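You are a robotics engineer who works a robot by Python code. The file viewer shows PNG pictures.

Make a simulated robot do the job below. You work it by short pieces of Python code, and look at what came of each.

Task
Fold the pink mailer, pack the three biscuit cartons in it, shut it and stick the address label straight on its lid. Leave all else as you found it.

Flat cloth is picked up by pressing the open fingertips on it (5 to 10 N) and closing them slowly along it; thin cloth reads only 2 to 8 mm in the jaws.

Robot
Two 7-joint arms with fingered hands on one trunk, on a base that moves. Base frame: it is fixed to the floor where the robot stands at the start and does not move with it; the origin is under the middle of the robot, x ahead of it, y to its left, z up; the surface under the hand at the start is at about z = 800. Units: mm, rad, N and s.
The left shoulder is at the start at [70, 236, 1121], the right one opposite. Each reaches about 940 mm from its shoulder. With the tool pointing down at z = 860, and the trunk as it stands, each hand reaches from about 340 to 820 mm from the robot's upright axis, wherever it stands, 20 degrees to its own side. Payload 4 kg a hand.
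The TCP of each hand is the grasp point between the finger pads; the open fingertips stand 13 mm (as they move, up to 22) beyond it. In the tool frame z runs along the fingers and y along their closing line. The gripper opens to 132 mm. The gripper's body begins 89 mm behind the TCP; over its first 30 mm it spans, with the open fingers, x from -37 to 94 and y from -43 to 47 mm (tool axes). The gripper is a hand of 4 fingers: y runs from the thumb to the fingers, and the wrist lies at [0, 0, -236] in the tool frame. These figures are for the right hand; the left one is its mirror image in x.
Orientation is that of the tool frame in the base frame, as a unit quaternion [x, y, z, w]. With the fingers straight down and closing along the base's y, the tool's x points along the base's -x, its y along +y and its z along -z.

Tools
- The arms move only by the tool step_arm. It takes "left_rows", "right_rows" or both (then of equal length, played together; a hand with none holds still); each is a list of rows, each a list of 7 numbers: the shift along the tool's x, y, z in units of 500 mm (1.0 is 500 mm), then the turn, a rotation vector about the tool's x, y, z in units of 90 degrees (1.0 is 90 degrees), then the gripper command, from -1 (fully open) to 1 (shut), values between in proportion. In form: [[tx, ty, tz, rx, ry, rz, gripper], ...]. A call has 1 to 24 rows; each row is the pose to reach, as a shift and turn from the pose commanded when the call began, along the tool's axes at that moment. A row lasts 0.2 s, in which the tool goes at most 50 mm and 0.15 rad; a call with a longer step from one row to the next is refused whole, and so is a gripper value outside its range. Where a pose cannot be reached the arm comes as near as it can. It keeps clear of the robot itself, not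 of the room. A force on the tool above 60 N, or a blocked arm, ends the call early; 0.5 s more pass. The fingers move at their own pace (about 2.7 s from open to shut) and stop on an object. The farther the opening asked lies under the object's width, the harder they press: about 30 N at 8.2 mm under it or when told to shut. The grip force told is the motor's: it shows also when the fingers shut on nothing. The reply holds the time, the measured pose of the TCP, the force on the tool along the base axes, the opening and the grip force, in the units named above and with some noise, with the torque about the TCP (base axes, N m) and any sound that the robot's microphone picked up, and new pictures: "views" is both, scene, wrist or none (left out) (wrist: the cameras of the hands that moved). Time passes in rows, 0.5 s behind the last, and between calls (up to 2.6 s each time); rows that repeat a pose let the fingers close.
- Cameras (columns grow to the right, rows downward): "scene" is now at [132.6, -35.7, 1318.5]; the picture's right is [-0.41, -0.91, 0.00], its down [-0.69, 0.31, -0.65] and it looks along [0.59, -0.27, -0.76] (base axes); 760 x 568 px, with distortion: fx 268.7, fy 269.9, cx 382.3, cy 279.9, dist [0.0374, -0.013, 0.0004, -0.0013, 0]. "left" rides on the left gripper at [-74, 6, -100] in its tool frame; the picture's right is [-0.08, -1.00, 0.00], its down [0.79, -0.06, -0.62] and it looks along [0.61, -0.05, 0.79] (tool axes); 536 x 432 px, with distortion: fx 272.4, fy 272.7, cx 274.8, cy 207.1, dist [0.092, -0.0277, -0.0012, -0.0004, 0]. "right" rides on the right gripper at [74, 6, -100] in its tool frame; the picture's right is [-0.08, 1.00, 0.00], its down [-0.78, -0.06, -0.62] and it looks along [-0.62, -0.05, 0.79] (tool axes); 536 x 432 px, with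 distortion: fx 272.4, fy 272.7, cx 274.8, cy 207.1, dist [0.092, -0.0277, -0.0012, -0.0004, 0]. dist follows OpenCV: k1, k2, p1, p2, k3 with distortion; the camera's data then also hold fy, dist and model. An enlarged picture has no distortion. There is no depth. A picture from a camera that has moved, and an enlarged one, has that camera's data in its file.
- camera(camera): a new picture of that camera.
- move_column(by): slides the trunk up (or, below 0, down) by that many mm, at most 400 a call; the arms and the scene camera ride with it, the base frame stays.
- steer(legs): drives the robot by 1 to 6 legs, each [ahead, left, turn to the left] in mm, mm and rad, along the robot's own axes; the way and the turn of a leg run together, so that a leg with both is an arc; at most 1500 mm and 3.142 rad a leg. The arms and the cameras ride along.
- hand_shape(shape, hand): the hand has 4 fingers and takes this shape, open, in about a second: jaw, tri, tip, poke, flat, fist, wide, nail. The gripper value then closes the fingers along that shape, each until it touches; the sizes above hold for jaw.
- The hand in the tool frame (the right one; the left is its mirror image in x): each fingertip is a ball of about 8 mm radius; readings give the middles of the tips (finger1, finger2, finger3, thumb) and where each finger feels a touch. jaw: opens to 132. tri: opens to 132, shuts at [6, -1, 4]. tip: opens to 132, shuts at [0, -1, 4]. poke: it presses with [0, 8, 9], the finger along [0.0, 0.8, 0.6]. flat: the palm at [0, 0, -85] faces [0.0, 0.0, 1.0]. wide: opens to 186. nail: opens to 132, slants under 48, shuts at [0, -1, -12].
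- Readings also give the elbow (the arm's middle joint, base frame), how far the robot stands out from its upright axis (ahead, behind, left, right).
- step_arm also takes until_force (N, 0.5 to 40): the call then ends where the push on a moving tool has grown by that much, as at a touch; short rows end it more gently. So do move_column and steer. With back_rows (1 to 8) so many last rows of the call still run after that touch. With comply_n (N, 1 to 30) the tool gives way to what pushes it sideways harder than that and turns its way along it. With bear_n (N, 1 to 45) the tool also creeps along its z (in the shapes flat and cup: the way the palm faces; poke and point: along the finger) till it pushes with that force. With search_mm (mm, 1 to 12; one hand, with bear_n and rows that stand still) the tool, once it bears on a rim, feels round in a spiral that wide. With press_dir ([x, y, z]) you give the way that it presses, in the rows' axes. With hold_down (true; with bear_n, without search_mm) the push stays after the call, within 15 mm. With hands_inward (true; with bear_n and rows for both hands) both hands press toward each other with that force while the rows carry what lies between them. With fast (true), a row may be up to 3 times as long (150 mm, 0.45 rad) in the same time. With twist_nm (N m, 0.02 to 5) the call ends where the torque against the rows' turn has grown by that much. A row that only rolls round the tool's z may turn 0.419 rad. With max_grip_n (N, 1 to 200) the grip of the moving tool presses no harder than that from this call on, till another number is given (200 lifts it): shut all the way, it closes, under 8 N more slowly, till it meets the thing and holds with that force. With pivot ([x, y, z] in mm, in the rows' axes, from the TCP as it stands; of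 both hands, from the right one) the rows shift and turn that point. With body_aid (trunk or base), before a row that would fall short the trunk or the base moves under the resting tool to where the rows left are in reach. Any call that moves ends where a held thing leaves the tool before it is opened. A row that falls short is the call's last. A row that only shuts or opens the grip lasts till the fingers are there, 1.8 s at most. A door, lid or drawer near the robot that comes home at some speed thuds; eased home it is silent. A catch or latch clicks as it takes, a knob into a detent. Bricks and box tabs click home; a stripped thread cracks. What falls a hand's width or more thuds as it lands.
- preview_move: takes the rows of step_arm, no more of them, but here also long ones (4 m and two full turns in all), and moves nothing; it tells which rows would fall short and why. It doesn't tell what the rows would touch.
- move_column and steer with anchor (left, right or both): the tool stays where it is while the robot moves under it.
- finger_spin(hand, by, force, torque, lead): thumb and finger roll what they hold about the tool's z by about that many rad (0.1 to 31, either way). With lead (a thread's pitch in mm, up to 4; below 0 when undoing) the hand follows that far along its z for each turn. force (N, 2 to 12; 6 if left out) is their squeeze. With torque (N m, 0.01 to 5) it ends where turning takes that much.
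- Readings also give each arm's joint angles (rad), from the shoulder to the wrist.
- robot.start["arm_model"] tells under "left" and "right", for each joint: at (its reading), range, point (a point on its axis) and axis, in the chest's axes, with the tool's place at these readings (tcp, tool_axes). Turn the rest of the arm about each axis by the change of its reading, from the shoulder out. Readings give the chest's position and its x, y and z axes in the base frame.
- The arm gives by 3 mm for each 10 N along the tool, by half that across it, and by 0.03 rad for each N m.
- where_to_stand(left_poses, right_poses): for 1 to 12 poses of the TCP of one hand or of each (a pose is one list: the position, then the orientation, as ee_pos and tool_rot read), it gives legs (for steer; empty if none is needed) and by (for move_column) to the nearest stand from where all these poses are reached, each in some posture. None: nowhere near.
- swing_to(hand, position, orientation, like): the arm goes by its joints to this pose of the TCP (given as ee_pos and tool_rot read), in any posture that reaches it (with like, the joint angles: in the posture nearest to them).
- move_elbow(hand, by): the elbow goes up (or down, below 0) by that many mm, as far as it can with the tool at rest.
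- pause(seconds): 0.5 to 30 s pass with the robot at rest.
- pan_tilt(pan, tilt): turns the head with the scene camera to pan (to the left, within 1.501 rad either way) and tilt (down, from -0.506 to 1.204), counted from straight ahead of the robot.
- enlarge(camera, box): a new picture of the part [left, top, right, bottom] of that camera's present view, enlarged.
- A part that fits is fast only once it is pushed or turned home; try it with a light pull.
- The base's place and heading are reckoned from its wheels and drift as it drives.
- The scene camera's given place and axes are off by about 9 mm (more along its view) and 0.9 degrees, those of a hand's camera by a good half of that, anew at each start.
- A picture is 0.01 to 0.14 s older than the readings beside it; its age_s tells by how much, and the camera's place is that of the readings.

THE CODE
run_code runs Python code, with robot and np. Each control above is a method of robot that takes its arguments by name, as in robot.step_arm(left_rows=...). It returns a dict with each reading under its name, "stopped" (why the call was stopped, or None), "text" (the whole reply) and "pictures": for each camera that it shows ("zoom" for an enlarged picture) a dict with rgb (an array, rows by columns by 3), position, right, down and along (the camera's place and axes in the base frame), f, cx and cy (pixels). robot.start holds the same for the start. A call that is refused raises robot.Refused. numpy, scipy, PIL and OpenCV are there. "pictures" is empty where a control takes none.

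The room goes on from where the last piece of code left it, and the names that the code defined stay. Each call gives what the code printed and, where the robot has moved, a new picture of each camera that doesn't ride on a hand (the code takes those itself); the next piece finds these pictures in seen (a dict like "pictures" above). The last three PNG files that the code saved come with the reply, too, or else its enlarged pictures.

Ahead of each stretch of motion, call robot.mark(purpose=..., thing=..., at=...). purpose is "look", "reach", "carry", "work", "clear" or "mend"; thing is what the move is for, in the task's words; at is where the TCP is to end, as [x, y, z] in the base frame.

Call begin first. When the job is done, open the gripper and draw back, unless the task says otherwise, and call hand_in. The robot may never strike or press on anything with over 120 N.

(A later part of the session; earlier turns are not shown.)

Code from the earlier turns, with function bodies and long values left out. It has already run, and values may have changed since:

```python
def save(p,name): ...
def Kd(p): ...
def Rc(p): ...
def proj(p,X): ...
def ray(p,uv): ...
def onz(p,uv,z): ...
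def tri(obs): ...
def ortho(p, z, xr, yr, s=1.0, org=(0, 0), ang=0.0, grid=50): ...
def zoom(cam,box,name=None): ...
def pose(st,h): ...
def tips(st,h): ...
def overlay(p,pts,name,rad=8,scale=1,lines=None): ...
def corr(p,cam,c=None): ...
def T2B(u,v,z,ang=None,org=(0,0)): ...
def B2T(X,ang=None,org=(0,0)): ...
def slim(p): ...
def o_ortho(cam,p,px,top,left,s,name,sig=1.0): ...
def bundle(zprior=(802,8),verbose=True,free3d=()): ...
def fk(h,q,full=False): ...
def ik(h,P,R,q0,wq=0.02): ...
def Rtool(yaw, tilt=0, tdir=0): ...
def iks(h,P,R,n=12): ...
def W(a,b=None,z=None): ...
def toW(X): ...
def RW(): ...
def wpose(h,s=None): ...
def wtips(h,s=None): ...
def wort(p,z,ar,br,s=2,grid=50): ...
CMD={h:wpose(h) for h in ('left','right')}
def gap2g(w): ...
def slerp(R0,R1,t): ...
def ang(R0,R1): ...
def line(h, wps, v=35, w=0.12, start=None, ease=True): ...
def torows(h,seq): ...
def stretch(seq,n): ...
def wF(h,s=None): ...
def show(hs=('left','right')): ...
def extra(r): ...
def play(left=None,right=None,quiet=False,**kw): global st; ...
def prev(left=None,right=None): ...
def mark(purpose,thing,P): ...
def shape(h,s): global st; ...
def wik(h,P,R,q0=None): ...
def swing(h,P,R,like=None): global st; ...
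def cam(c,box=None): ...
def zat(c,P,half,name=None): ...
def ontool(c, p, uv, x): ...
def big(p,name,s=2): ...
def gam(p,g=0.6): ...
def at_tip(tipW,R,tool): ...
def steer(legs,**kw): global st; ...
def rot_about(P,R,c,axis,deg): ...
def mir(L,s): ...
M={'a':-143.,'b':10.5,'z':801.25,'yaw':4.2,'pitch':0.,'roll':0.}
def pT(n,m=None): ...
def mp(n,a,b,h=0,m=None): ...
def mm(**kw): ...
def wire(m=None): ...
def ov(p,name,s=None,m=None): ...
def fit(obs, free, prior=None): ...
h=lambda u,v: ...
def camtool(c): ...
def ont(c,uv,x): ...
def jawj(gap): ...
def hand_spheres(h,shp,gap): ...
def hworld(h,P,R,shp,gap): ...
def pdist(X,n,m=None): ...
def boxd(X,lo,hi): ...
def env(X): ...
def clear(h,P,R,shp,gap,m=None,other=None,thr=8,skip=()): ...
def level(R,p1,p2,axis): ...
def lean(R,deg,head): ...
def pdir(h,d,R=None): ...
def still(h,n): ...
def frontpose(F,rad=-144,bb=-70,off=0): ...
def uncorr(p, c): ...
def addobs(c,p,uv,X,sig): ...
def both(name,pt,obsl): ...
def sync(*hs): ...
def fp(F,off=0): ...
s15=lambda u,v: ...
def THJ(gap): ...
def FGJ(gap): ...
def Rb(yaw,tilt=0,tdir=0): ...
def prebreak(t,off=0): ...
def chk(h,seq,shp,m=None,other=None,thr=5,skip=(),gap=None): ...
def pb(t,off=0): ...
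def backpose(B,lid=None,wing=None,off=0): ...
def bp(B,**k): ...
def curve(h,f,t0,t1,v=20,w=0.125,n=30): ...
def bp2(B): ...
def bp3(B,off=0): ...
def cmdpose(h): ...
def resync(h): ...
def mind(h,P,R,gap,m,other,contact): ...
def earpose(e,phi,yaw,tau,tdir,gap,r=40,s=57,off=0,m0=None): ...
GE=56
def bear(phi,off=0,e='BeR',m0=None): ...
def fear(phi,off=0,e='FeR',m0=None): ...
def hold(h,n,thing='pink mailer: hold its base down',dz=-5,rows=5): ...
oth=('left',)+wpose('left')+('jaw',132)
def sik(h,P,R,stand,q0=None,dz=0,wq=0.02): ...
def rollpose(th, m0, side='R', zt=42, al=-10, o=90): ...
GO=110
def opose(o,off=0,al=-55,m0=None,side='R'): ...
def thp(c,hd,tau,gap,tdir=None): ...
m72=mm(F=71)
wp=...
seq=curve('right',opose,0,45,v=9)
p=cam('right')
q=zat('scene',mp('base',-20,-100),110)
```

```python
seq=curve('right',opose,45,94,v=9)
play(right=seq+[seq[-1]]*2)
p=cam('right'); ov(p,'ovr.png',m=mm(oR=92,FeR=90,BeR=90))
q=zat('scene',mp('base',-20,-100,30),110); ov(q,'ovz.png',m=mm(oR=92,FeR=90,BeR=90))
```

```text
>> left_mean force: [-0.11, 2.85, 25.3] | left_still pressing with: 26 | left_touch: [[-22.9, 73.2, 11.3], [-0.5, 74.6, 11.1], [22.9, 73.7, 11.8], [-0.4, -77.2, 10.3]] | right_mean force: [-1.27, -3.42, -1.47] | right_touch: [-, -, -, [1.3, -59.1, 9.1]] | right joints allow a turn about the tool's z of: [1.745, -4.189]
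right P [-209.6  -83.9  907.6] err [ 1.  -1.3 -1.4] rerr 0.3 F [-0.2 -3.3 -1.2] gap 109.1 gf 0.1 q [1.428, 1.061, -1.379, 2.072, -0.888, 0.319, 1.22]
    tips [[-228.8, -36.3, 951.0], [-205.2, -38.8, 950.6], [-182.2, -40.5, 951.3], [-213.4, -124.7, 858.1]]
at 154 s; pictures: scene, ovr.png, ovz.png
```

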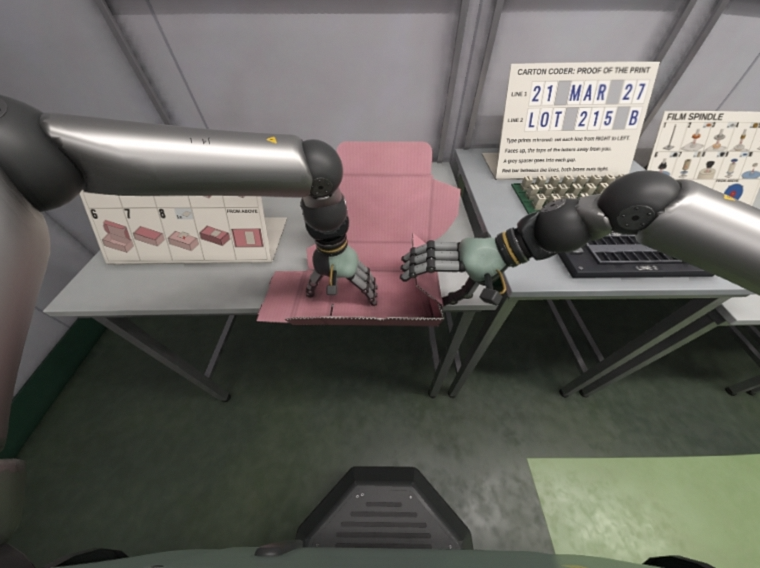

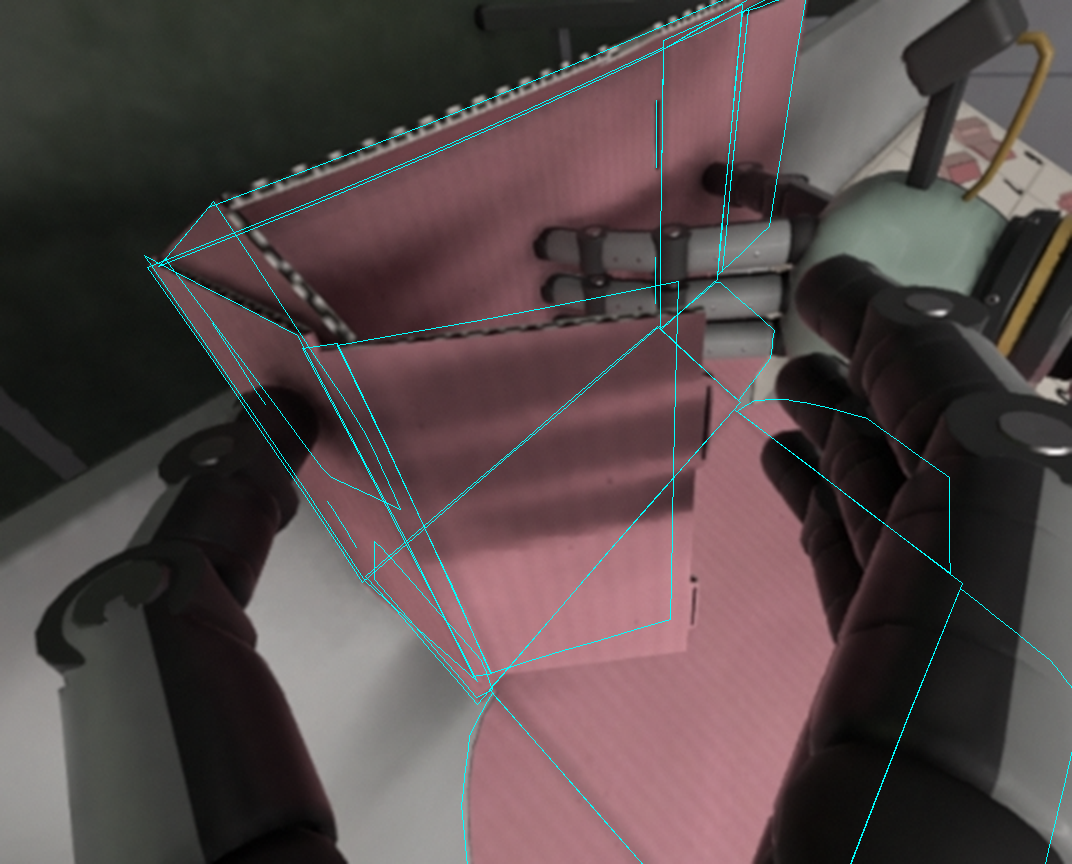

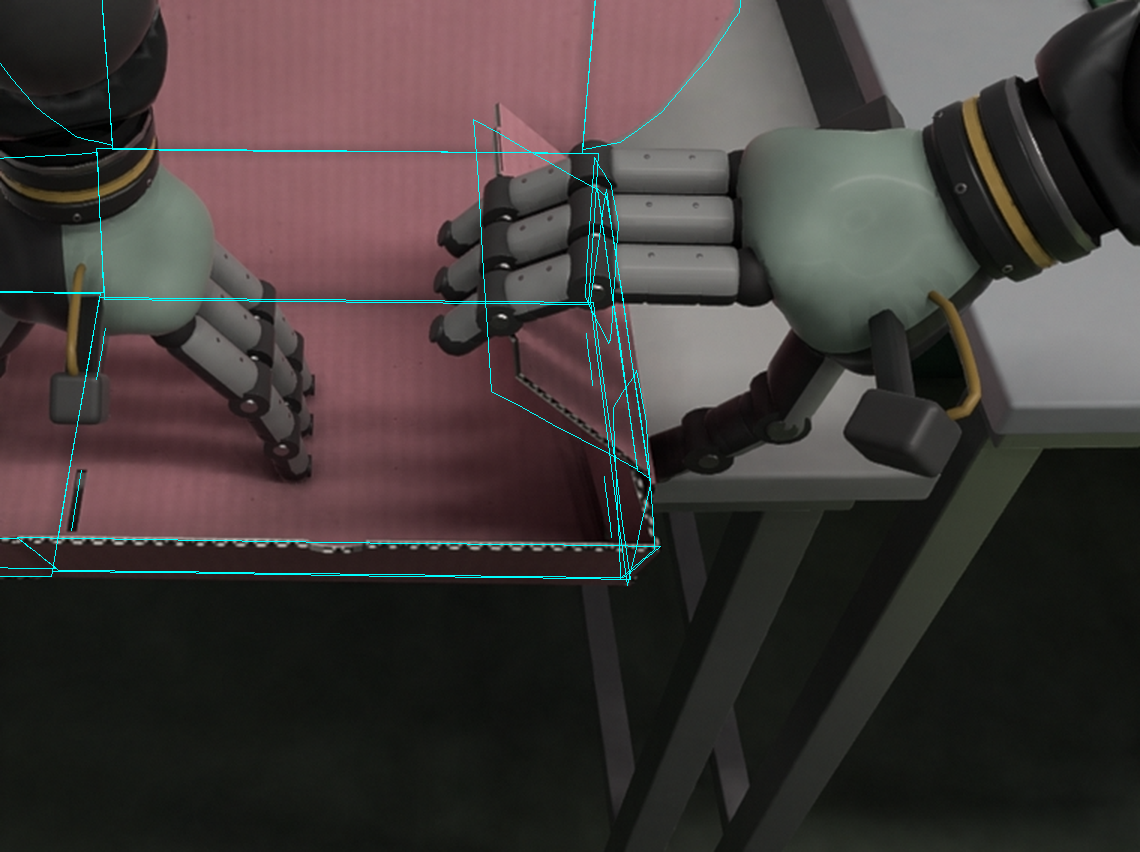

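```python
M0=mm(oR=30,FeR=80,BeR=76,sR=40)
RH=(np.array([-150,-42,813.]),Rb(90)); GRH=72
othR=('right',)+RH+('jaw',GRH)
print(clear('right',*RH,'jaw',GRH,M0,None,thr=15))
for ph in range(0,151,25):
    P_,R_,g_=fear(ph,e='FeL',m0=M0); m_=dict(M0,FeL=ph); print('F',ph,P_.round(0),mind('left',P_,R_,GE,m_,othR,'FeL'),wik('left',P_,R_)[0].round(2))
for ph in range(0,151,25):
    P_,R_,g_=bear(ph,e='BeL',m0=M0); m_=dict(M0,FeL=80,BeL=ph); print('B',ph,P_.round(0),mind('left',P_,R_,GE,m_,othR,'BeL'),wik('left',P_,R_)[0].round(2))
# search for the back left ear
for ph in (0,20,45,75,105,130,150):
    res=[]
    for yaw in range(-180,-69,15):
        for tau in (40,50,60,70):
            for td in (-110,-100,-90,-80,-70):
                P_,R_,m_=earpose('BeL',ph,yaw,tau,td,GE,m0=dict(M0,FeL=80))
                res.append((mind('left',P_,R_,GE,m_,othR,'BeL'),yaw,tau,td))
    res.sort(key=lambda x:-x[0][0]); print(ph,res[:5])
```

```text
{'base:f0': 7.4, 'base:ftip': -2.1, 'base:th0': 8.1, 'base:thtip': -1.5, 'table:f0': 9.9, 'table:ftip': 0.4, 'table:th0': 10.6, 'table:thtip': 1.0}
F 0 [-251.  166.  868.] (10.5, 'FeL:th1') [ 0.7  1.5 -0.9  2.4 -0.5  0.1  1.3]
F 25 [-229.  164.  878.] (18.4, 'FeL:th1') [ 0.7  1.4 -0.9  2.3 -0.6  0.1  1.3]
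F 50 [-211.  151.  886.] (23.2, 'FeL:th0') [ 1.   1.3 -1.1  2.2 -0.7  0.2  1.2]
F 75 [-200.  131.  891.] (24.2, 'FeL:th0') [ 1.2  1.2 -1.3  2.  -0.8  0.4  1.1]
F 100 [-199.  106.  893.] (24.4, 'FeL:th0') [ 1.4  1.1 -1.4  1.9 -0.8  0.5  1. ]
F 125 [-207.   82.  891.] (23.9, 'FeL:th0') [ 1.5  1.  -1.5  1.8 -0.9  0.7  0.9]
F 150 [-223.   62.  886.] (20.1, 'FeL:th1') [ 1.5  0.9 -1.6  1.8 -0.9  0.7  0.8]
B 0 [-79. 177. 856.] (8.5, 'BeL:th1') [ 1.7  0.5 -2.3  0.9 -0.8  1.4 -0.3]
B 25 [-100.  174.  870.] (16.1, 'BeL:th1') [ 1.7  0.6 -2.1  1.1 -0.9  1.2 -0.3]
B 50 [-117.  160.  882.] (21.7, 'BeL:th1') [ 1.7  0.7 -1.9  1.2 -0.9  1.1 -0.1]
B 75 [-126.  136.  891.] (23.6, 'BeL:th0') [ 1.6  0.8 -1.8  1.4 -0.9  0.9  0.2]
B 100 [-125.  107.  896.] (23.8, 'BeL:th0') [ 1.6  0.9 -1.6  1.6 -0.9  0.7  0.5]
B 125 [-115.   81.  894.] (22.6, 'BeL:th1') [ 1.5  0.9 -1.5  1.6 -0.8  0.6  0.7]
B 150 [-99.  60. 886.] (15.4, 'BeL:th1') [ 1.4  0.8 -1.5  1.6 -0.8  0.5  0.8]
0 [((10.2, 'BeL:th1'), -150, 70, -100), ((8.8, 'card:palm'), -165, 60, -110), ((8.3, 'card:palm'), -150, 60, -110), ((7.5, 'BeL:th1'), -150, 60, -100), ((7.5, 'BeL:th1'), -135, 70, -90)]
20 [((17.1, 'BeL:th1'), -150, 70, -100), ((16.9, 'BeL:th1'), -135, 70, -100), ((16.8, 'BeL:th1'), -150, 60, -110), ((16.5, 'BeL:th1'), -165, 60, -110), ((16.4, 'BeL:th1'), -135, 60, -110)]
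45 [((23.5, 'BeL:th0'), -135, 70, -100), ((23.4, 'BeL:th0'), -150, 70, -100), ((23.3, 'BeL:th0'), -120, 70, -100), ((23.1, 'BeL:th0'), -135, 60, -110), ((22.9, 'BeL:th1'), -120, 60, -110)]
75 [((24.6, 'BeL:th0'), -120, 70, -100), ((24.6, 'BeL:th0'), -120, 70, -90), ((24.6, 'BeL:th0'), -105, 70, -100), ((24.5, 'BeL:th0'), -105, 70, -90), ((24.5, 'BeL:th0'), -90, 70, -100)]
105 [((24.6, 'BeL:th0'), -105, 60, -70), ((24.6, 'BeL:th0'), -90, 60, -80), ((24.6, 'BeL:th0'), -90, 60, -70), ((24.6, 'BeL:th0'), -75, 60, -90), ((24.6, 'BeL:th0'), -75, 60, -80)]
130 [((23.9, 'BeL:th0'), -75, 60, -70), ((23.8, 'BeL:th0'), -75, 50, -80), ((23.6, 'BeL:th0'), -75, 60, -80), ((23.4, 'BeL:th0'), -90, 50, -80), ((23.4, 'FeL:cam'), -90, 60, -70)]
150 [((19.9, 'hand:ftip'), -75, 60, -70), ((18.6, 'BeL:th1'), -75, 60, -80), ((18.2, 'BeL:th1'), -75, 70, -70), ((18.1, 'hand:ftip'), -75, 50, -80), ((16.7, 'BeL:th1'), -90, 60, -80)]
at 154 s; pictures: none, as the robot has not moved
```

```python
def bear(phi,off=0,e='BeL',m0=None):
    s=1 if e[2]=='R' else -1
    yaw=np.interp(phi,[0,45,135,150],[148,135,88,80]); tdir=np.interp(phi,[0,45,135,150],[100,100,80,72]); tau=np.interp(phi,[0,45],[64,60])
    P,R,m=earpose(e,phi,s*yaw,tau,s*tdir,GE,off=off,m0=m0); return P,R,gap2g(GE)
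for ph,off in ((0,9),(0,0),(20,0),(50,0),(100,0),(150,0)):
    P_,R_,g_=bear(ph,off,m0=M0); print(ph,P_.round(0),clear('left',P_,R_,'jaw',GE,dict(M0,FeL=80,BeL=ph),othR,thr=18))
rel=line('right',[opose(80),opose(65),opose(50,al=-60),opose(38,al=-70),opose(28,al=-78)],v=16)
S0=rel[-1]
Rr=line('right',[opose(28,2,al=-100),thp((-262,-172,860),80,60,100),thp((-240,-150,905),85,38,85),thp((-190,-105,912),90,12,GRH),thp((-155,-86,880),90,0,GRH),(RH[0]+[0,0,6],RH[1],gap2g(GRH))],v=30,start=S0)
def thl(c,yaw,tau,td,gap):
    R=Rb(yaw,tau,td); return at_tip(c,R,THJ(gap)),R,gap2g(gap)
resync('left'); PL,RL=CMD['left']
fe=fear(0,9,'FeL',M0); tF=fe[0]+fe[1]@THJ(GE); print(tF)
Ll=line('left',[(PL+[0,0,25],RL,-1),(PL+[-5,15,85],lean(RL,10,-80),gap2g(110)),thl((-215,185,898),-70,35,-70,80),thl((-272,183,890),-60,53,-60,GE),thl((-279,183,865),-60,55,-60,GE),fe],v=30)
print(len(rel),len(Rr),len(Ll))
n=max(len(Rr),len(Ll)); Rr=stretch(Rr,n); Ll=stretch(Ll,n)
chk('right',Rr,'jaw',M0,other=lambda i:('left',Ll[i][0],Ll[i][1],'jaw',(1-Ll[i][2])*66),thr=8)
chk('left',Ll,'jaw',M0,thr=8)
```

```text
0 [-72. 179. 850.] {'BeL:th0': 12.5, 'BeL:th1': 17.2, 'BeL:thtip': 9.2, 'table:thtip': 17.9, 'card:palm': 10.4}
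0 [-80. 179. 855.] {'BeL:th0': 3.5, 'BeL:th1': 8.7, 'BeL:thtip': 0.3}
20 [-95. 176. 868.] {'BeL:th0': 6.2, 'BeL:th1': 15.1, 'BeL:thtip': 0.2}
50 [-114.  160.  884.] {'BeL:th0': 9.0, 'BeL:thtip': 0.3}
100 [-120.  109.  899.] {'BeL:th0': 10.3, 'BeL:thtip': 0.2}
150 [-91.  64. 889.] {'BeL:th0': 7.7, 'BeL:thtip': 0.3, 'hand:f0': 6.2, 'hand:f1': 13.2, 'hand:ftip': 3.1}
[-269.   182.2  831.4]
7 17 15
  right 16 [-150.  -42.  819.] {'base:ftip': 3.9, 'base:thtip': 4.5, 'table:ftip': 6.4, 'table:thtip': 7.0}
  left 0 [-162.4   99.8  822.3] {'base:ftip': 7.6, 'oL:thtip': 6.9}
  left 12 [-268.   166.7  904.1] {'FeL:thtip': 7.0}
  left 13 [-265.5  166.6  884.1] {'FeL:thtip': 7.4}
at 154 s; pictures: scene
```

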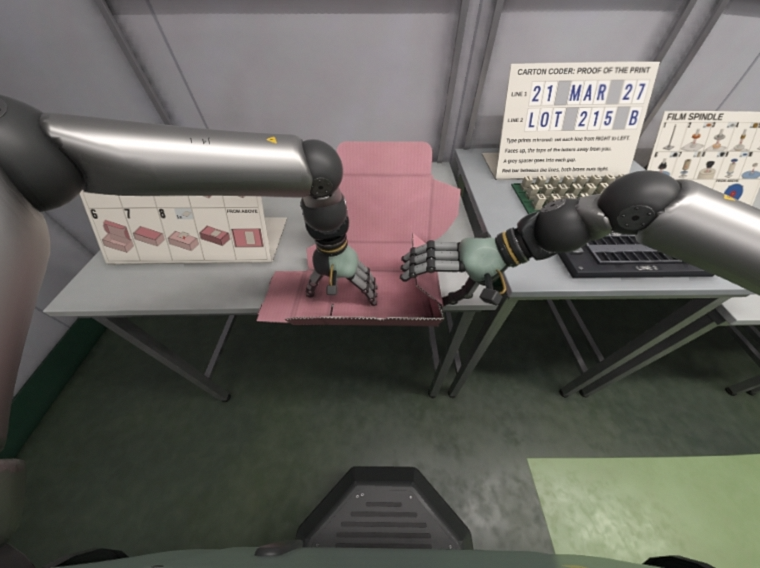

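```python
mark('clear','pink mailer: right side wall',rel[-1][0])
play(right=rel)
p=cam('right'); ov(p,'ovr.png',m=M0)
q=zat('scene',mp('base',-20,-100,30),110); ov(q,'ovz.png',m=M0)
```

```text
>> left_still pressing with: 26 | left_touch: [[-22.6, 74.0, 10.3], [-0.2, 75.4, 11.1], [23.3, 73.3, 11.4], [-0.9, -77.6, 10.5]] | right joints allow a turn about the tool's z of: [1.92, -4.014]
right P [-232.2 -152.6  879.3] err [ 1.5 -0.4 -1.6] rerr 0.2 F [-0.6 -1.2  0.2] gap 109.2 gf 0.0 q [1.049, 1.405, -1.417, 2.103, -0.297, 0.524, 1.038]
    tips [[-249.4, -122.9, 937.1], [-226.2, -128.2, 936.6], [-203.8, -133.1, 937.2], [-236.0, -168.8, 817.3]]
at 156 s; pictures: scene, ovr.png, ovz.png
```

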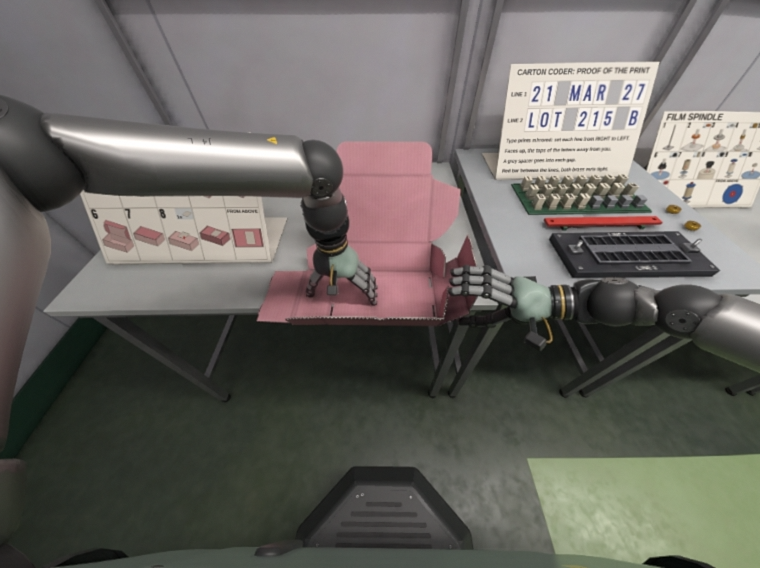

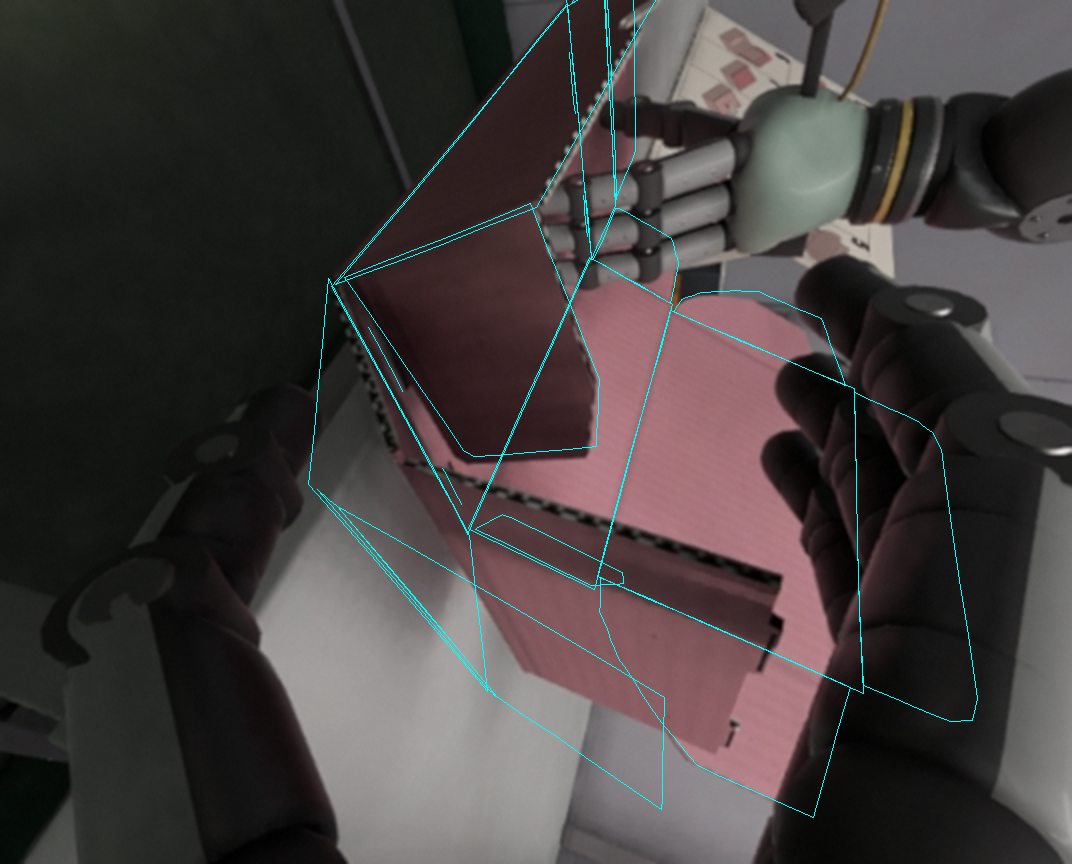

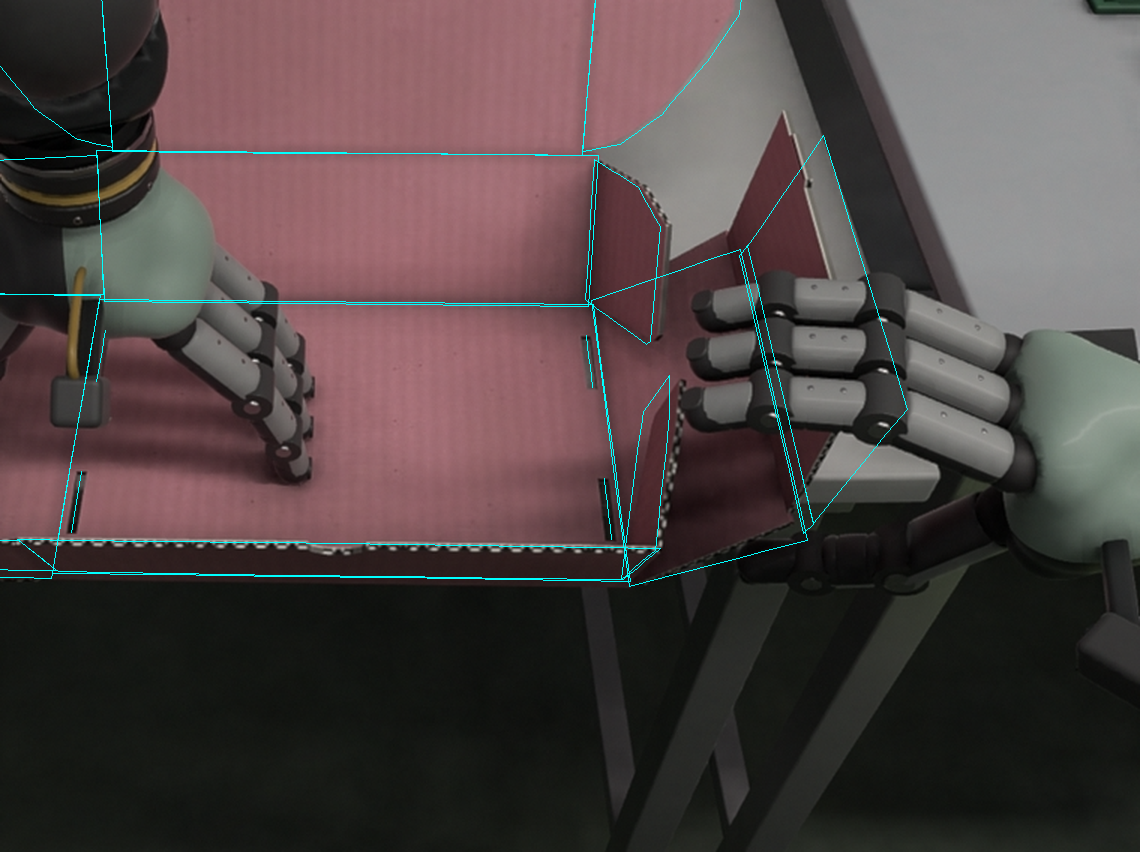

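```python
M.update(oR=42,sR=40,BeR=73,FeR=78)
fit([(p,h(397,460),'oR',-81,-198),(p,h(523,670),'oR',81,-198),(p,h(782,577),'iR',-74,-278),(p,h(716,752),'iR',74,-278),(q,s15(783,113),'iR',74,-278),(q,s15(726,232),'oR',81,-198)],['oR','sR'])
M0=dict(M)
Rr=line('right',[opose(30,2,al=-100),thp((-262,-170,860),80,60,100),thp((-245,-150,905),85,38,85),thp((-195,-105,915),90,12,GRH),thp((-155,-86,880),90,0,GRH),(RH[0]+[0,0,6],RH[1],gap2g(GRH))],v=30)
n=max(len(Rr),len(Ll)); Rr=stretch(Rr,n); Ll=stretch(Ll,n)
chk('right',Rr,'jaw',M,other=lambda i:('left',Ll[i][0],Ll[i][1],'jaw',(1-Ll[i][2])*66),thr=10)
chk('left',Ll,'jaw',M,thr=8)
prev(left=Ll,right=Rr)
```

```text
{'oR': 42.9, 'sR': 36.1}
res mm [-1.7 -0.9  0.7  2.1 -0.6  1.5 -0.5 -0.1 -1.4 -2.3 -0.7 -1.5]
  right 0 [-253.  -151.7  880.9] {'iR:f1': 5.9}
  right 5 [-246.5 -121.6  932.1] {'iR:th0': 6.6, 'iR:th1': 7.7}
  right 6 [-242.  -112.4  939.5] {'iR:th0': 5.3, 'iR:th1': 3.1}
  right 7 [-231.4 -100.3  937.9] {'iR:th1': -1.4}
  right 16 [-150.  -42.  819.] {'base:ftip': 3.9, 'base:thtip': 4.5, 'table:ftip': 6.4, 'table:thtip': 7.0}
  left 0 [-162.4   99.8  822.3] {'base:ftip': 7.6, 'oL:thtip': 6.9}
  left 12 [-268.   166.7  904.1] {'FeL:thtip': 7.0}
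  left 13 [-265.5  166.6  884.1] {'FeL:thtip': 7.4}
every row is in reach
left fingertips at the last pose, as now bent (base frame): [[190.0, -206.0, 922.0], [213.0, -202.0, 922.0], [236.0, -199.0, 922.0], [200.0, -116.0, 800.0]]
right fingertips at the last pose, as now bent (base frame): [[235.0, -323.0, 814.0], [256.0, -332.0, 814.0], [278.0, -339.0, 814.0], [211.0, -449.0, 814.0]]
at 156 s; pictures: scene
```

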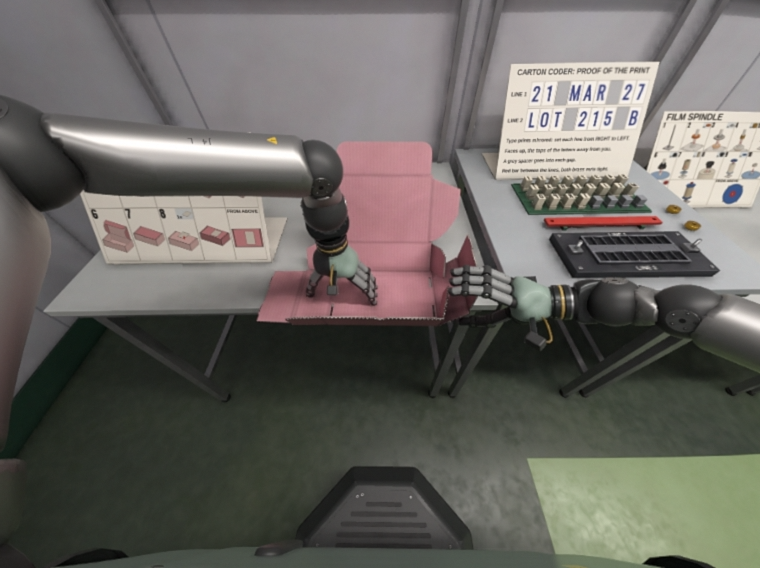

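```python
Rr=line('right',[thp((-262,-168,825),78,70,GO),thp((-266,-160,865),80,58,100),thp((-258,-135,903),85,36,85),thp((-205,-95,915),90,12,GRH),thp((-155,-86,880),90,0,GRH),(RH[0]+[0,0,6],RH[1],gap2g(GRH))],v=30)
n=max(len(Rr),len(Ll)); Rr=stretch(Rr,n); Ll=stretch(Ll,n)
chk('right',Rr,'jaw',M,other=lambda i:('left',Ll[i][0],Ll[i][1],'jaw',(1-Ll[i][2])*66),thr=9)
ok=all(min(list(clear('right',p_,r_,'jaw',(1-g_)*66,M,None,thr=9).values())+[9])>3 for p_,r_,g_ in Rr)
print(ok)
if ok:
    mark('reach','pink mailer: right hand to its base, left hand to the front left ear',Ll[-1][0])
    play(left=Ll,right=Rr)
    hold('right',26,dz=-8); show()
    p=cam('left'); ov(p,'ovl.png')
    q=zat('scene',mp('base',-20,30,30),140); ov(q,'ovz.png')
```

```text
right 16 [-150.  -42.  819.] {'base:ftip': 3.9, 'base:thtip': 4.5, 'table:ftip': 6.4, 'table:thtip': 7.0}
True
  >> left joints allow a turn about the tool's z of: [4.189, -1.745] | right joints allow a turn about the tool's z of: [1.745, -4.538]
left P [-260.7  165.6  862. ] err [-0.9 -0.4 -2.8] rerr 0.2 F [ 0.8 -0.7  0.1] gap 55.4 gf 0.1 q [1.607, 1.536, -1.927, 2.41, -0.419, 0.023, 1.258]
    tips [[-268.6, 132.5, 888.6], [-248.7, 143.8, 888.5], [-228.1, 155.6, 888.3], [-270.1, 181.5, 830.6]]
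right P [-151.9  -42.5  819.4] err [-1.9 -0.5  0.4] rerr 0.2 F [ 0.3  0.8 -0.1] gap 71.8 gf 0.1 q [1.901, 0.209, -2.018, 1.567, -1.192, 0.323, 1.351]
    tips [[-174.7, 1.6, 814.4], [-152.3, 1.5, 814.0], [-128.3, 1.5, 814.6], [-152.5, -88.5, 816.3]]
  >> left_mean force: [0.17, -0.18, 0.36] | right_mean force: [-4.25, -0.43, 27.16] | right_still pressing with: 26 | right_touch: [[23.5, 45.1, 14.1], [-0.2, 44.4, 13.5], [-23.6, 44.7, 13.8], [0.6, -51.3, 13.2]] | right joints allow a turn about the tool's z of: [1.745, -4.538]
left P [-261.1  165.9  862.5] err [-1.3 -0.2 -2.3] rerr 0.2 F [ 1.3 -0.6  0.4] gap 55.4 gf 0.0 q [1.606, 1.529, -1.927, 2.403, -0.419, 0.026, 1.258]
    tips [[-269.0, 132.7, 889.1], [-249.1, 144.0, 889.0], [-228.6, 155.8, 888.8], [-270.5, 181.8, 831.1]]
right P [-151.7  -41.5  816.9] err [-0.5  1.7 11.8] rerr 0.6 F [-4.2 -4.2 26.5] gap 71.0 gf 0.1 q [1.887, 0.211, -2.018, 1.557, -1.183, 0.316, 1.342]
    tips [[-174.8, 1.4, 812.3], [-152.3, 2.5, 812.0], [-129.5, 1.5, 811.5], [-152.2, -87.5, 813.3]]
at 162 s; pictures: scene, ovl.png, ovz.png
```

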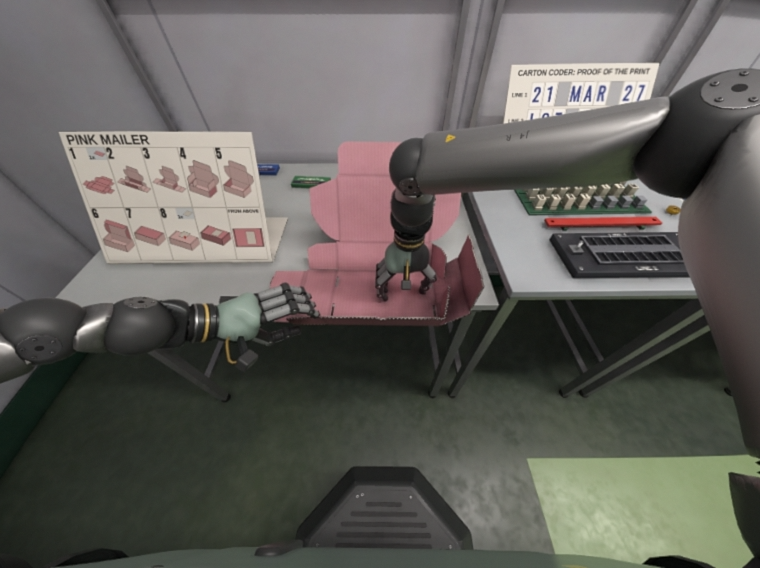

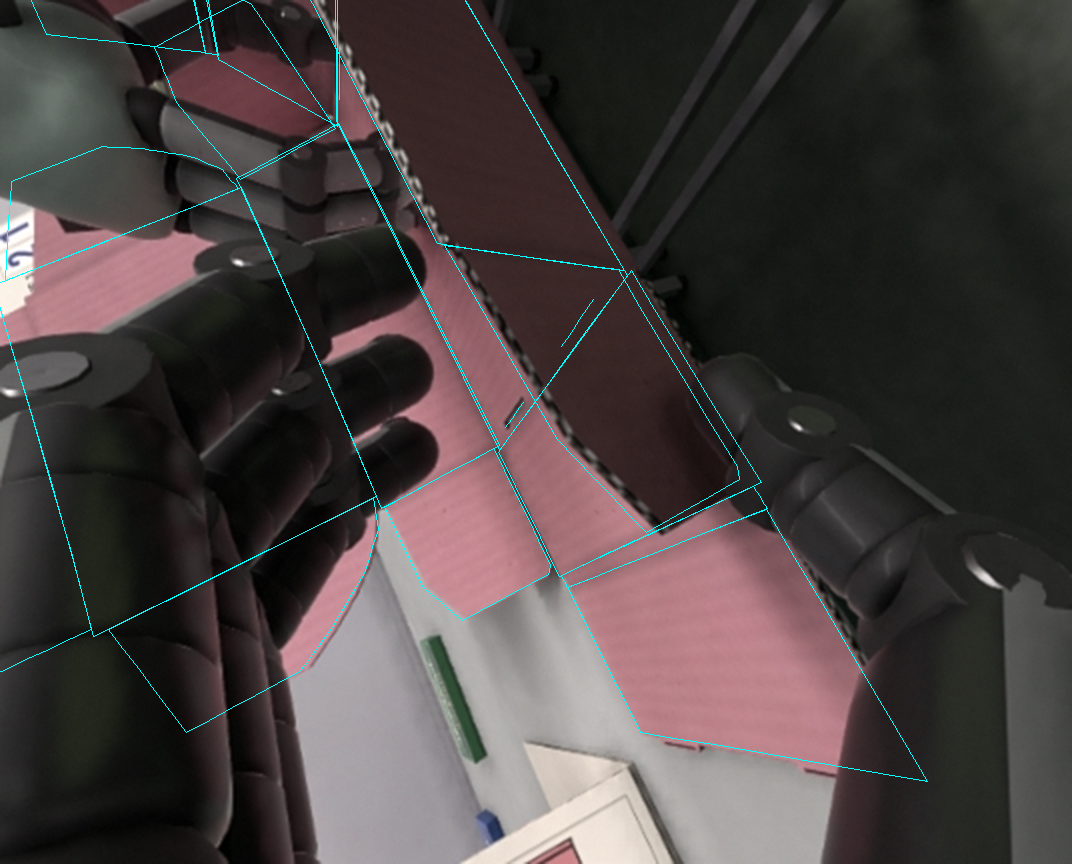

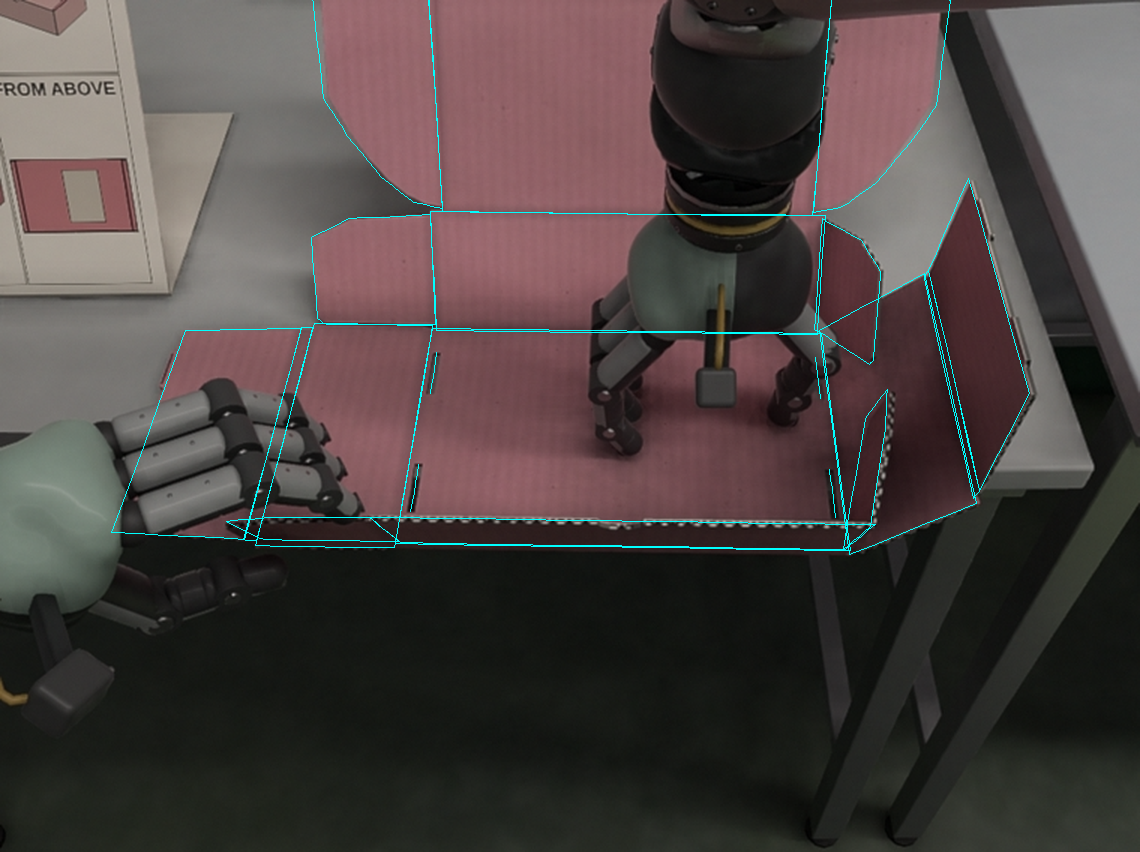

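```python
othR=('right',)+wpose('right')+('jaw',GRH)
def fearL(phi,off=0):
    m0=mm(F=np.interp(phi,[0,60,130,160],[70,72,68,66]))
    yaw=np.interp(phi,[0,30,135,165],[60,62,105,118])
    P,R,m=earpose('FeL',phi,-yaw,55,-yaw,GE,off=off,m0=m0); return P,R,gap2g(GE)
for ph in (0,60,120,140,150,160,165):
    P_,R_,g_=fearL(ph); print(ph,P_.round(0),clear('left',P_,R_,'jaw',GE,mm(FeL=ph,F=67),othR,thr=12))
seq=curve('left',fearL,0,160,v=11); print(len(seq)); prev(left=seq)
mark('work','pink mailer: fold the front left ear in',seq[-1][0])
play(left=seq+[seq[-1]]*2)
p=cam('left'); ov(p,'ovl.png',m=mm(FeL=160,F=66))
q=zat('scene',mp('base',-40,90,30),90); ov(q,'ovz.png',m=mm(FeL=160,F=66))
```

```text
0 [-250.  166.  869.] {'FeL:th0': 2.0, 'FeL:th1': 8.3, 'FeL:thtip': -1.9}
60 [-202.  144.  887.] {'FeL:th0': 8.0, 'FeL:thtip': -1.4}
120 [-204.   86.  892.] {'FeL:th0': 10.6, 'FeL:thtip': 0.8}
140 [-218.   70.  889.] {'FeL:th0': 9.4, 'FeL:thtip': 0.4}
150 [-226.   63.  886.] {'FeL:th0': 8.5, 'FeL:thtip': 0.0}
160 [-236.   58.  883.] {'FeL:th0': 7.3, 'FeL:thtip': -0.4, 'hand:ftip': 10.7}
165 [-240.   56.  881.] {'FeL:th0': 6.9, 'FeL:thtip': -0.4, 'hand:f0': 10.6, 'hand:ftip': 8.7}
20
every row is in reach
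left fingertips at the last pose, as now bent (base frame): [[156.0, -266.0, 908.0], [172.0, -283.0, 908.0], [188.0, -300.0, 908.0], [204.0, -253.0, 850.0]]
  >> left_mean force: [0.56, 0.08, 0.37] | left_touch: [-, -, -, [-6.3, -42.2, 13.8]] | right_mean force: [-2.23, 2.06, 24.39] | right_still pressing with: 26 | right_touch: [[24.7, 47.1, 13.5], [1.8, 45.4, 13.1], [-22.0, 45.9, 14.3], [1.0, -51.3, 13.0]] | left joints allow a turn about the tool's z of: [4.014, -2.443]
left P [-235.5   58.1  882.2] err [ 0.1  0.1 -0.6] rerr 0.2 F [-0.1 -0.5  0.3] gap 56.0 gf 0.0 q [1.751, 0.805, -1.962, 1.772, -0.648, 0.86, 0.82]
    tips [[-267.3, 46.0, 909.0], [-246.7, 35.9, 908.7], [-225.4, 25.6, 908.5], [-227.2, 75.0, 848.8]]
at 167 s; pictures: scene, ovl.png, ovz.png
```

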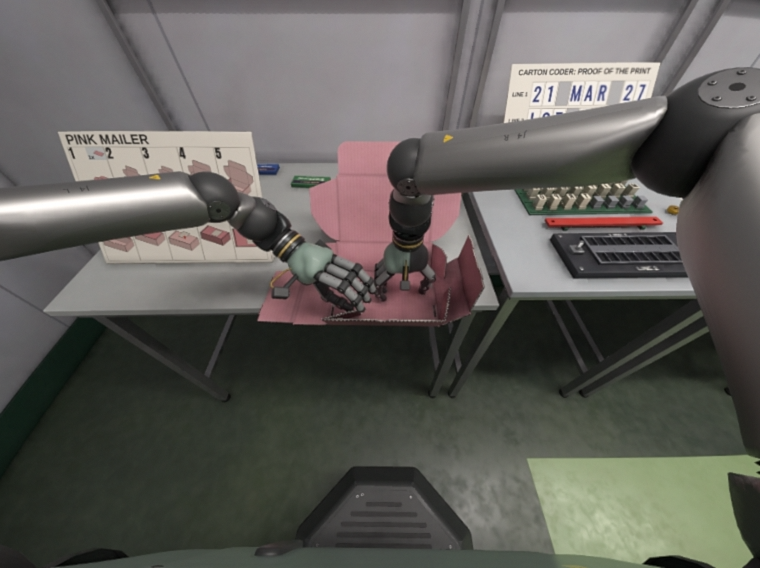

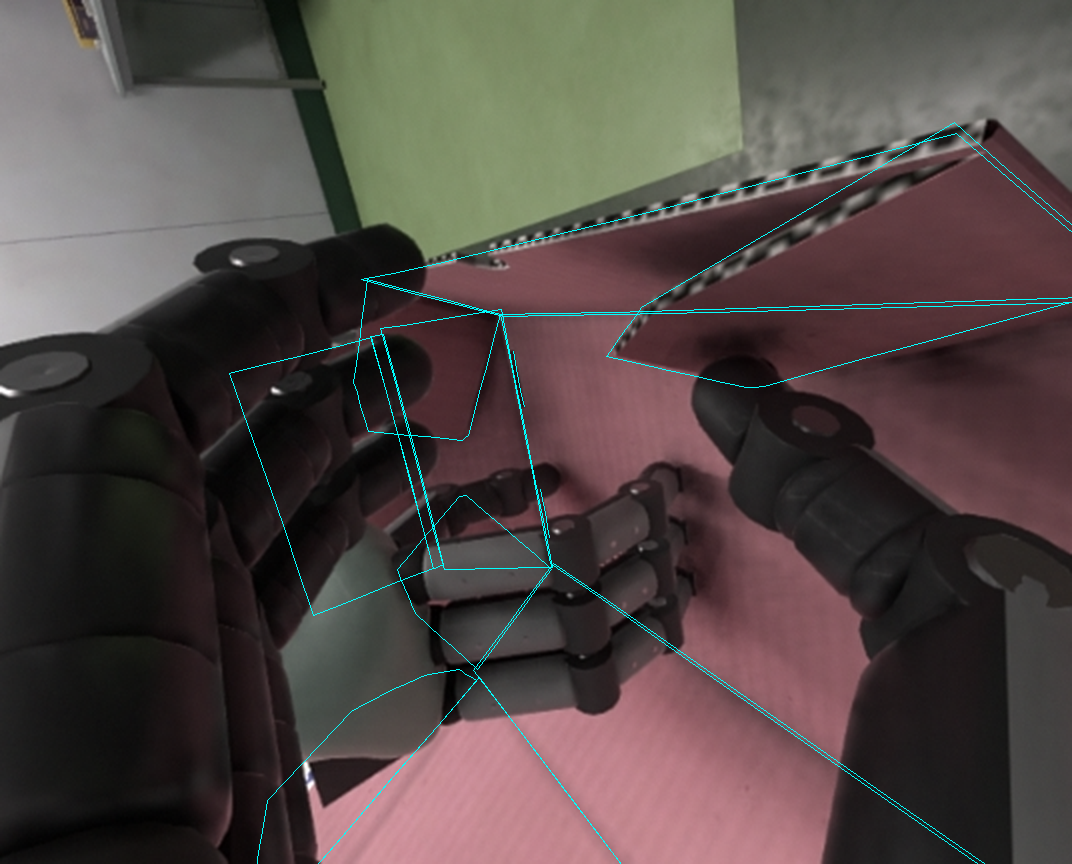

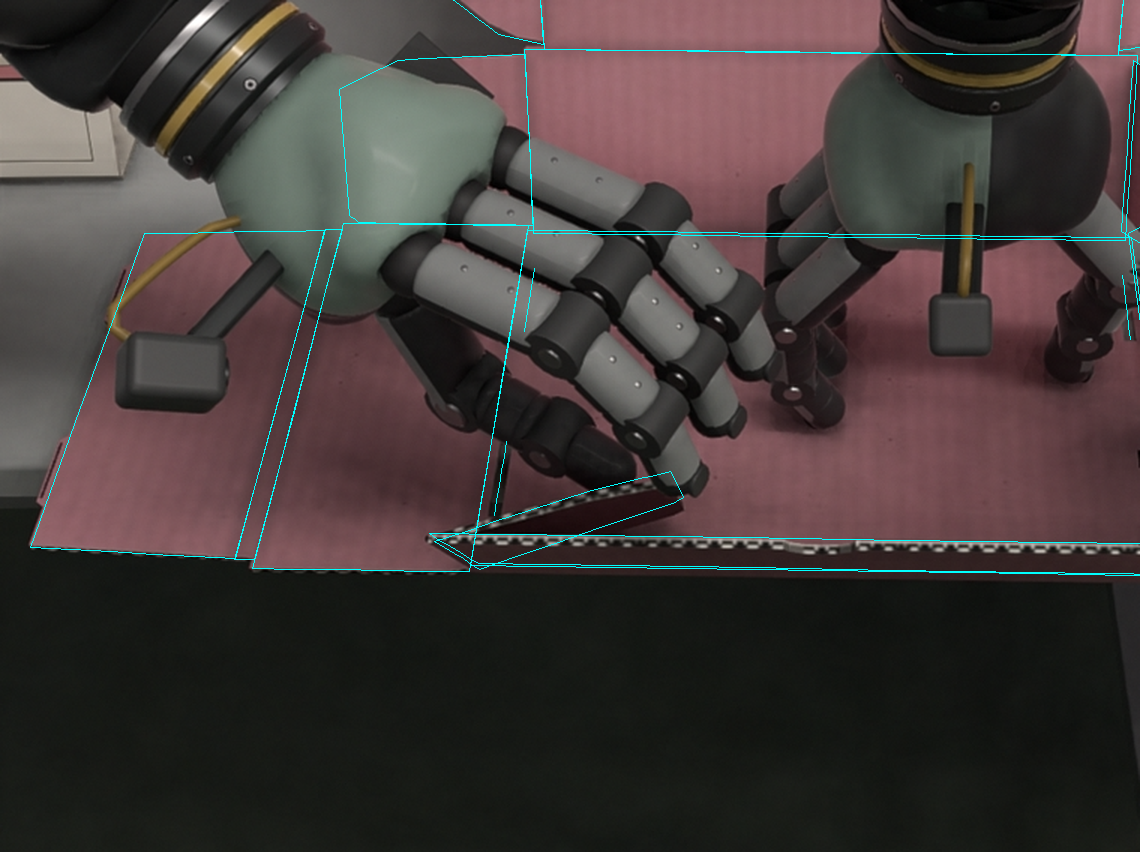

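```python
M.update(FeL=87,F=68)
ps=cam('scene')
cardpts=np.array([[-52,303,800],[110,303,1056],[110,735,1056],[-52,735,800],[-52,303,800]],float)
def bearL(phi,off=0):
    m0=mm(B=np.interp(phi,[0,50,110,165],[60,66,62,57]))
    yaw=np.interp(phi,[0,45,135,165],[148,135,85,68]); tdir=np.interp(phi,[0,45,135,165],[98,100,80,66]); tau=np.interp(phi,[0,45],[64,60])
    P,R,m=earpose('BeL',phi,-yaw,tau,-tdir,GE,off=off,m0=m0); return P,R,gap2g(GE)
b0=bearL(0,7); tB=b0[0]+b0[1]@THJ(GE); print(tB)
def atT(c,R,gap=GE): return at_tip(c,R,THJ(gap)),R,gap2g(gap)
wp=[fearL(ph) for ph in (166,150,130,110,90,78)]
wp+=[thl((-185,165,860),-100,58,-92,GE),thl((-115,200,850),-130,62,-95,GE),atT((-80,217,838),b0[1]),atT((tB[0]-8,217,tB[2]+2),b0[1]),atT((tB[0],205,tB[2]),b0[1]),b0]
seq=line('left',wp,v=28); print(len(seq))
chk('left',seq,'jaw',M,othR,thr=12)
for ph in (0,30,60,90,120,140,150,160,165):
    P_,R_,g_=bearL(ph); print(ph,P_.round(0),clear('left',P_,R_,'jaw',GE,mm(BeL=ph),othR,thr=14))
```

```text
[-45.5 181.4 827.6]
21
  left 0 [-235.9   58.3  882.5] {'FeL:th1': -7.1, 'FeL:th2': -11.2, 'hand:ftip': 11.1}
  left 1 [-225.5   63.8  886.1] {'FeL:th1': -8.0, 'FeL:th2': -3.7}
  left 2 [-216.6   71.8  888.6] {'FeL:th0': 7.3, 'FeL:th1': -8.5, 'FeL:th2': 6.2}
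  left 3 [-208.2   81.   890.8] {'FeL:th0': -2.5, 'FeL:th1': -10.6}
  left 4 [-201.5   93.   892. ] {'FeL:th0': -7.8, 'FeL:th1': 0.6, 'FeL:thtip': 2.2}
  left 5 [-197.7  106.5  891.9] {'FeL:th0': -2.1, 'FeL:thtip': -7.1}
  left 6 [-196.1  121.   890.9] {'FeL:thtip': 2.2}
  left 17 [-100.4  214.1  858.7] {'BeL:thtip': 10.8}
  left 18 [-82.6 212.9 853.2] {'BeL:thtip': 9.2}
  left 19 [-75.4 196.7 851.3] {'BeL:th0': 11.5, 'BeL:thtip': 6.4}
  left 20 [-75.4 178.5 851.3] {'BeL:th0': 9.4, 'BeL:thtip': 6.4}
0 [-81. 179. 855.] {'BeL:th0': 2.4, 'BeL:th1': 7.4, 'BeL:thtip': -0.6}
30 [-106.  172.  874.] {'BeL:th0': 4.4, 'BeL:thtip': -2.6}
60 [-124.  151.  887.] {'BeL:th0': 7.5, 'BeL:thtip': -1.9}
90 [-126.  120.  896.] {'BeL:th0': 10.5, 'BeL:thtip': 0.3}
120 [-113.   88.  897.] {'BeL:th0': 10.5, 'BeL:thtip': 1.0}
140 [-97.  71. 893.] {'BeL:th0': 8.7, 'BeL:thtip': 0.5, 'hand:ftip': 11.1}
150 [-88.  64. 889.] {'BeL:th0': 7.5, 'BeL:thtip': -0.0, 'hand:f0': 10.4, 'hand:ftip': 7.6}
160 [-79.  59. 885.] {'BeL:th0': 6.2, 'BeL:thtip': -0.6, 'hand:f0': 10.8, 'hand:ftip': 9.7}
165 [-73.  57. 883.] {'B:thtip': 13.4, 'lid:ftip': 12.9, 'BeL:th0': 5.4, 'BeL:thtip': -1.0, 'hand:f0': 12.9, 'hand:ftip': 12.6}
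at 167 s; pictures: none, as the robot has not moved
```

```python
cp=cardpts.copy(); cp[:,0]-=0.0227*cp[:,1]
overlay(ps,None,'ovc.png',scale=1.5,lines=[[W(x) for x in cp]])
for i,(p_,r_,g_) in enumerate(seq):
    X,r,N=hworld('left',p_,r_,'jaw',GE); d=env(X)['card']-r; print(i,round(d.min()),N[d.argmin()],end='; ')
```

```text
0 156 wrist; 1 162 wrist; 2 170 wrist; 3 176 wrist; 4 172 block; 5 172 block; 6 173 block; 7 169 block; 8 160 block; 9 152 block; 10 137 th1; 11 118 th1; 12 100 th1; 13 83 th1; 14 68 th1; 15 54 th1; 16 42 th2; 17 29 th2; 18 17 th2; 19 15 palm; 20 18 palm;
at 167 s; pictures: ovc.png
```

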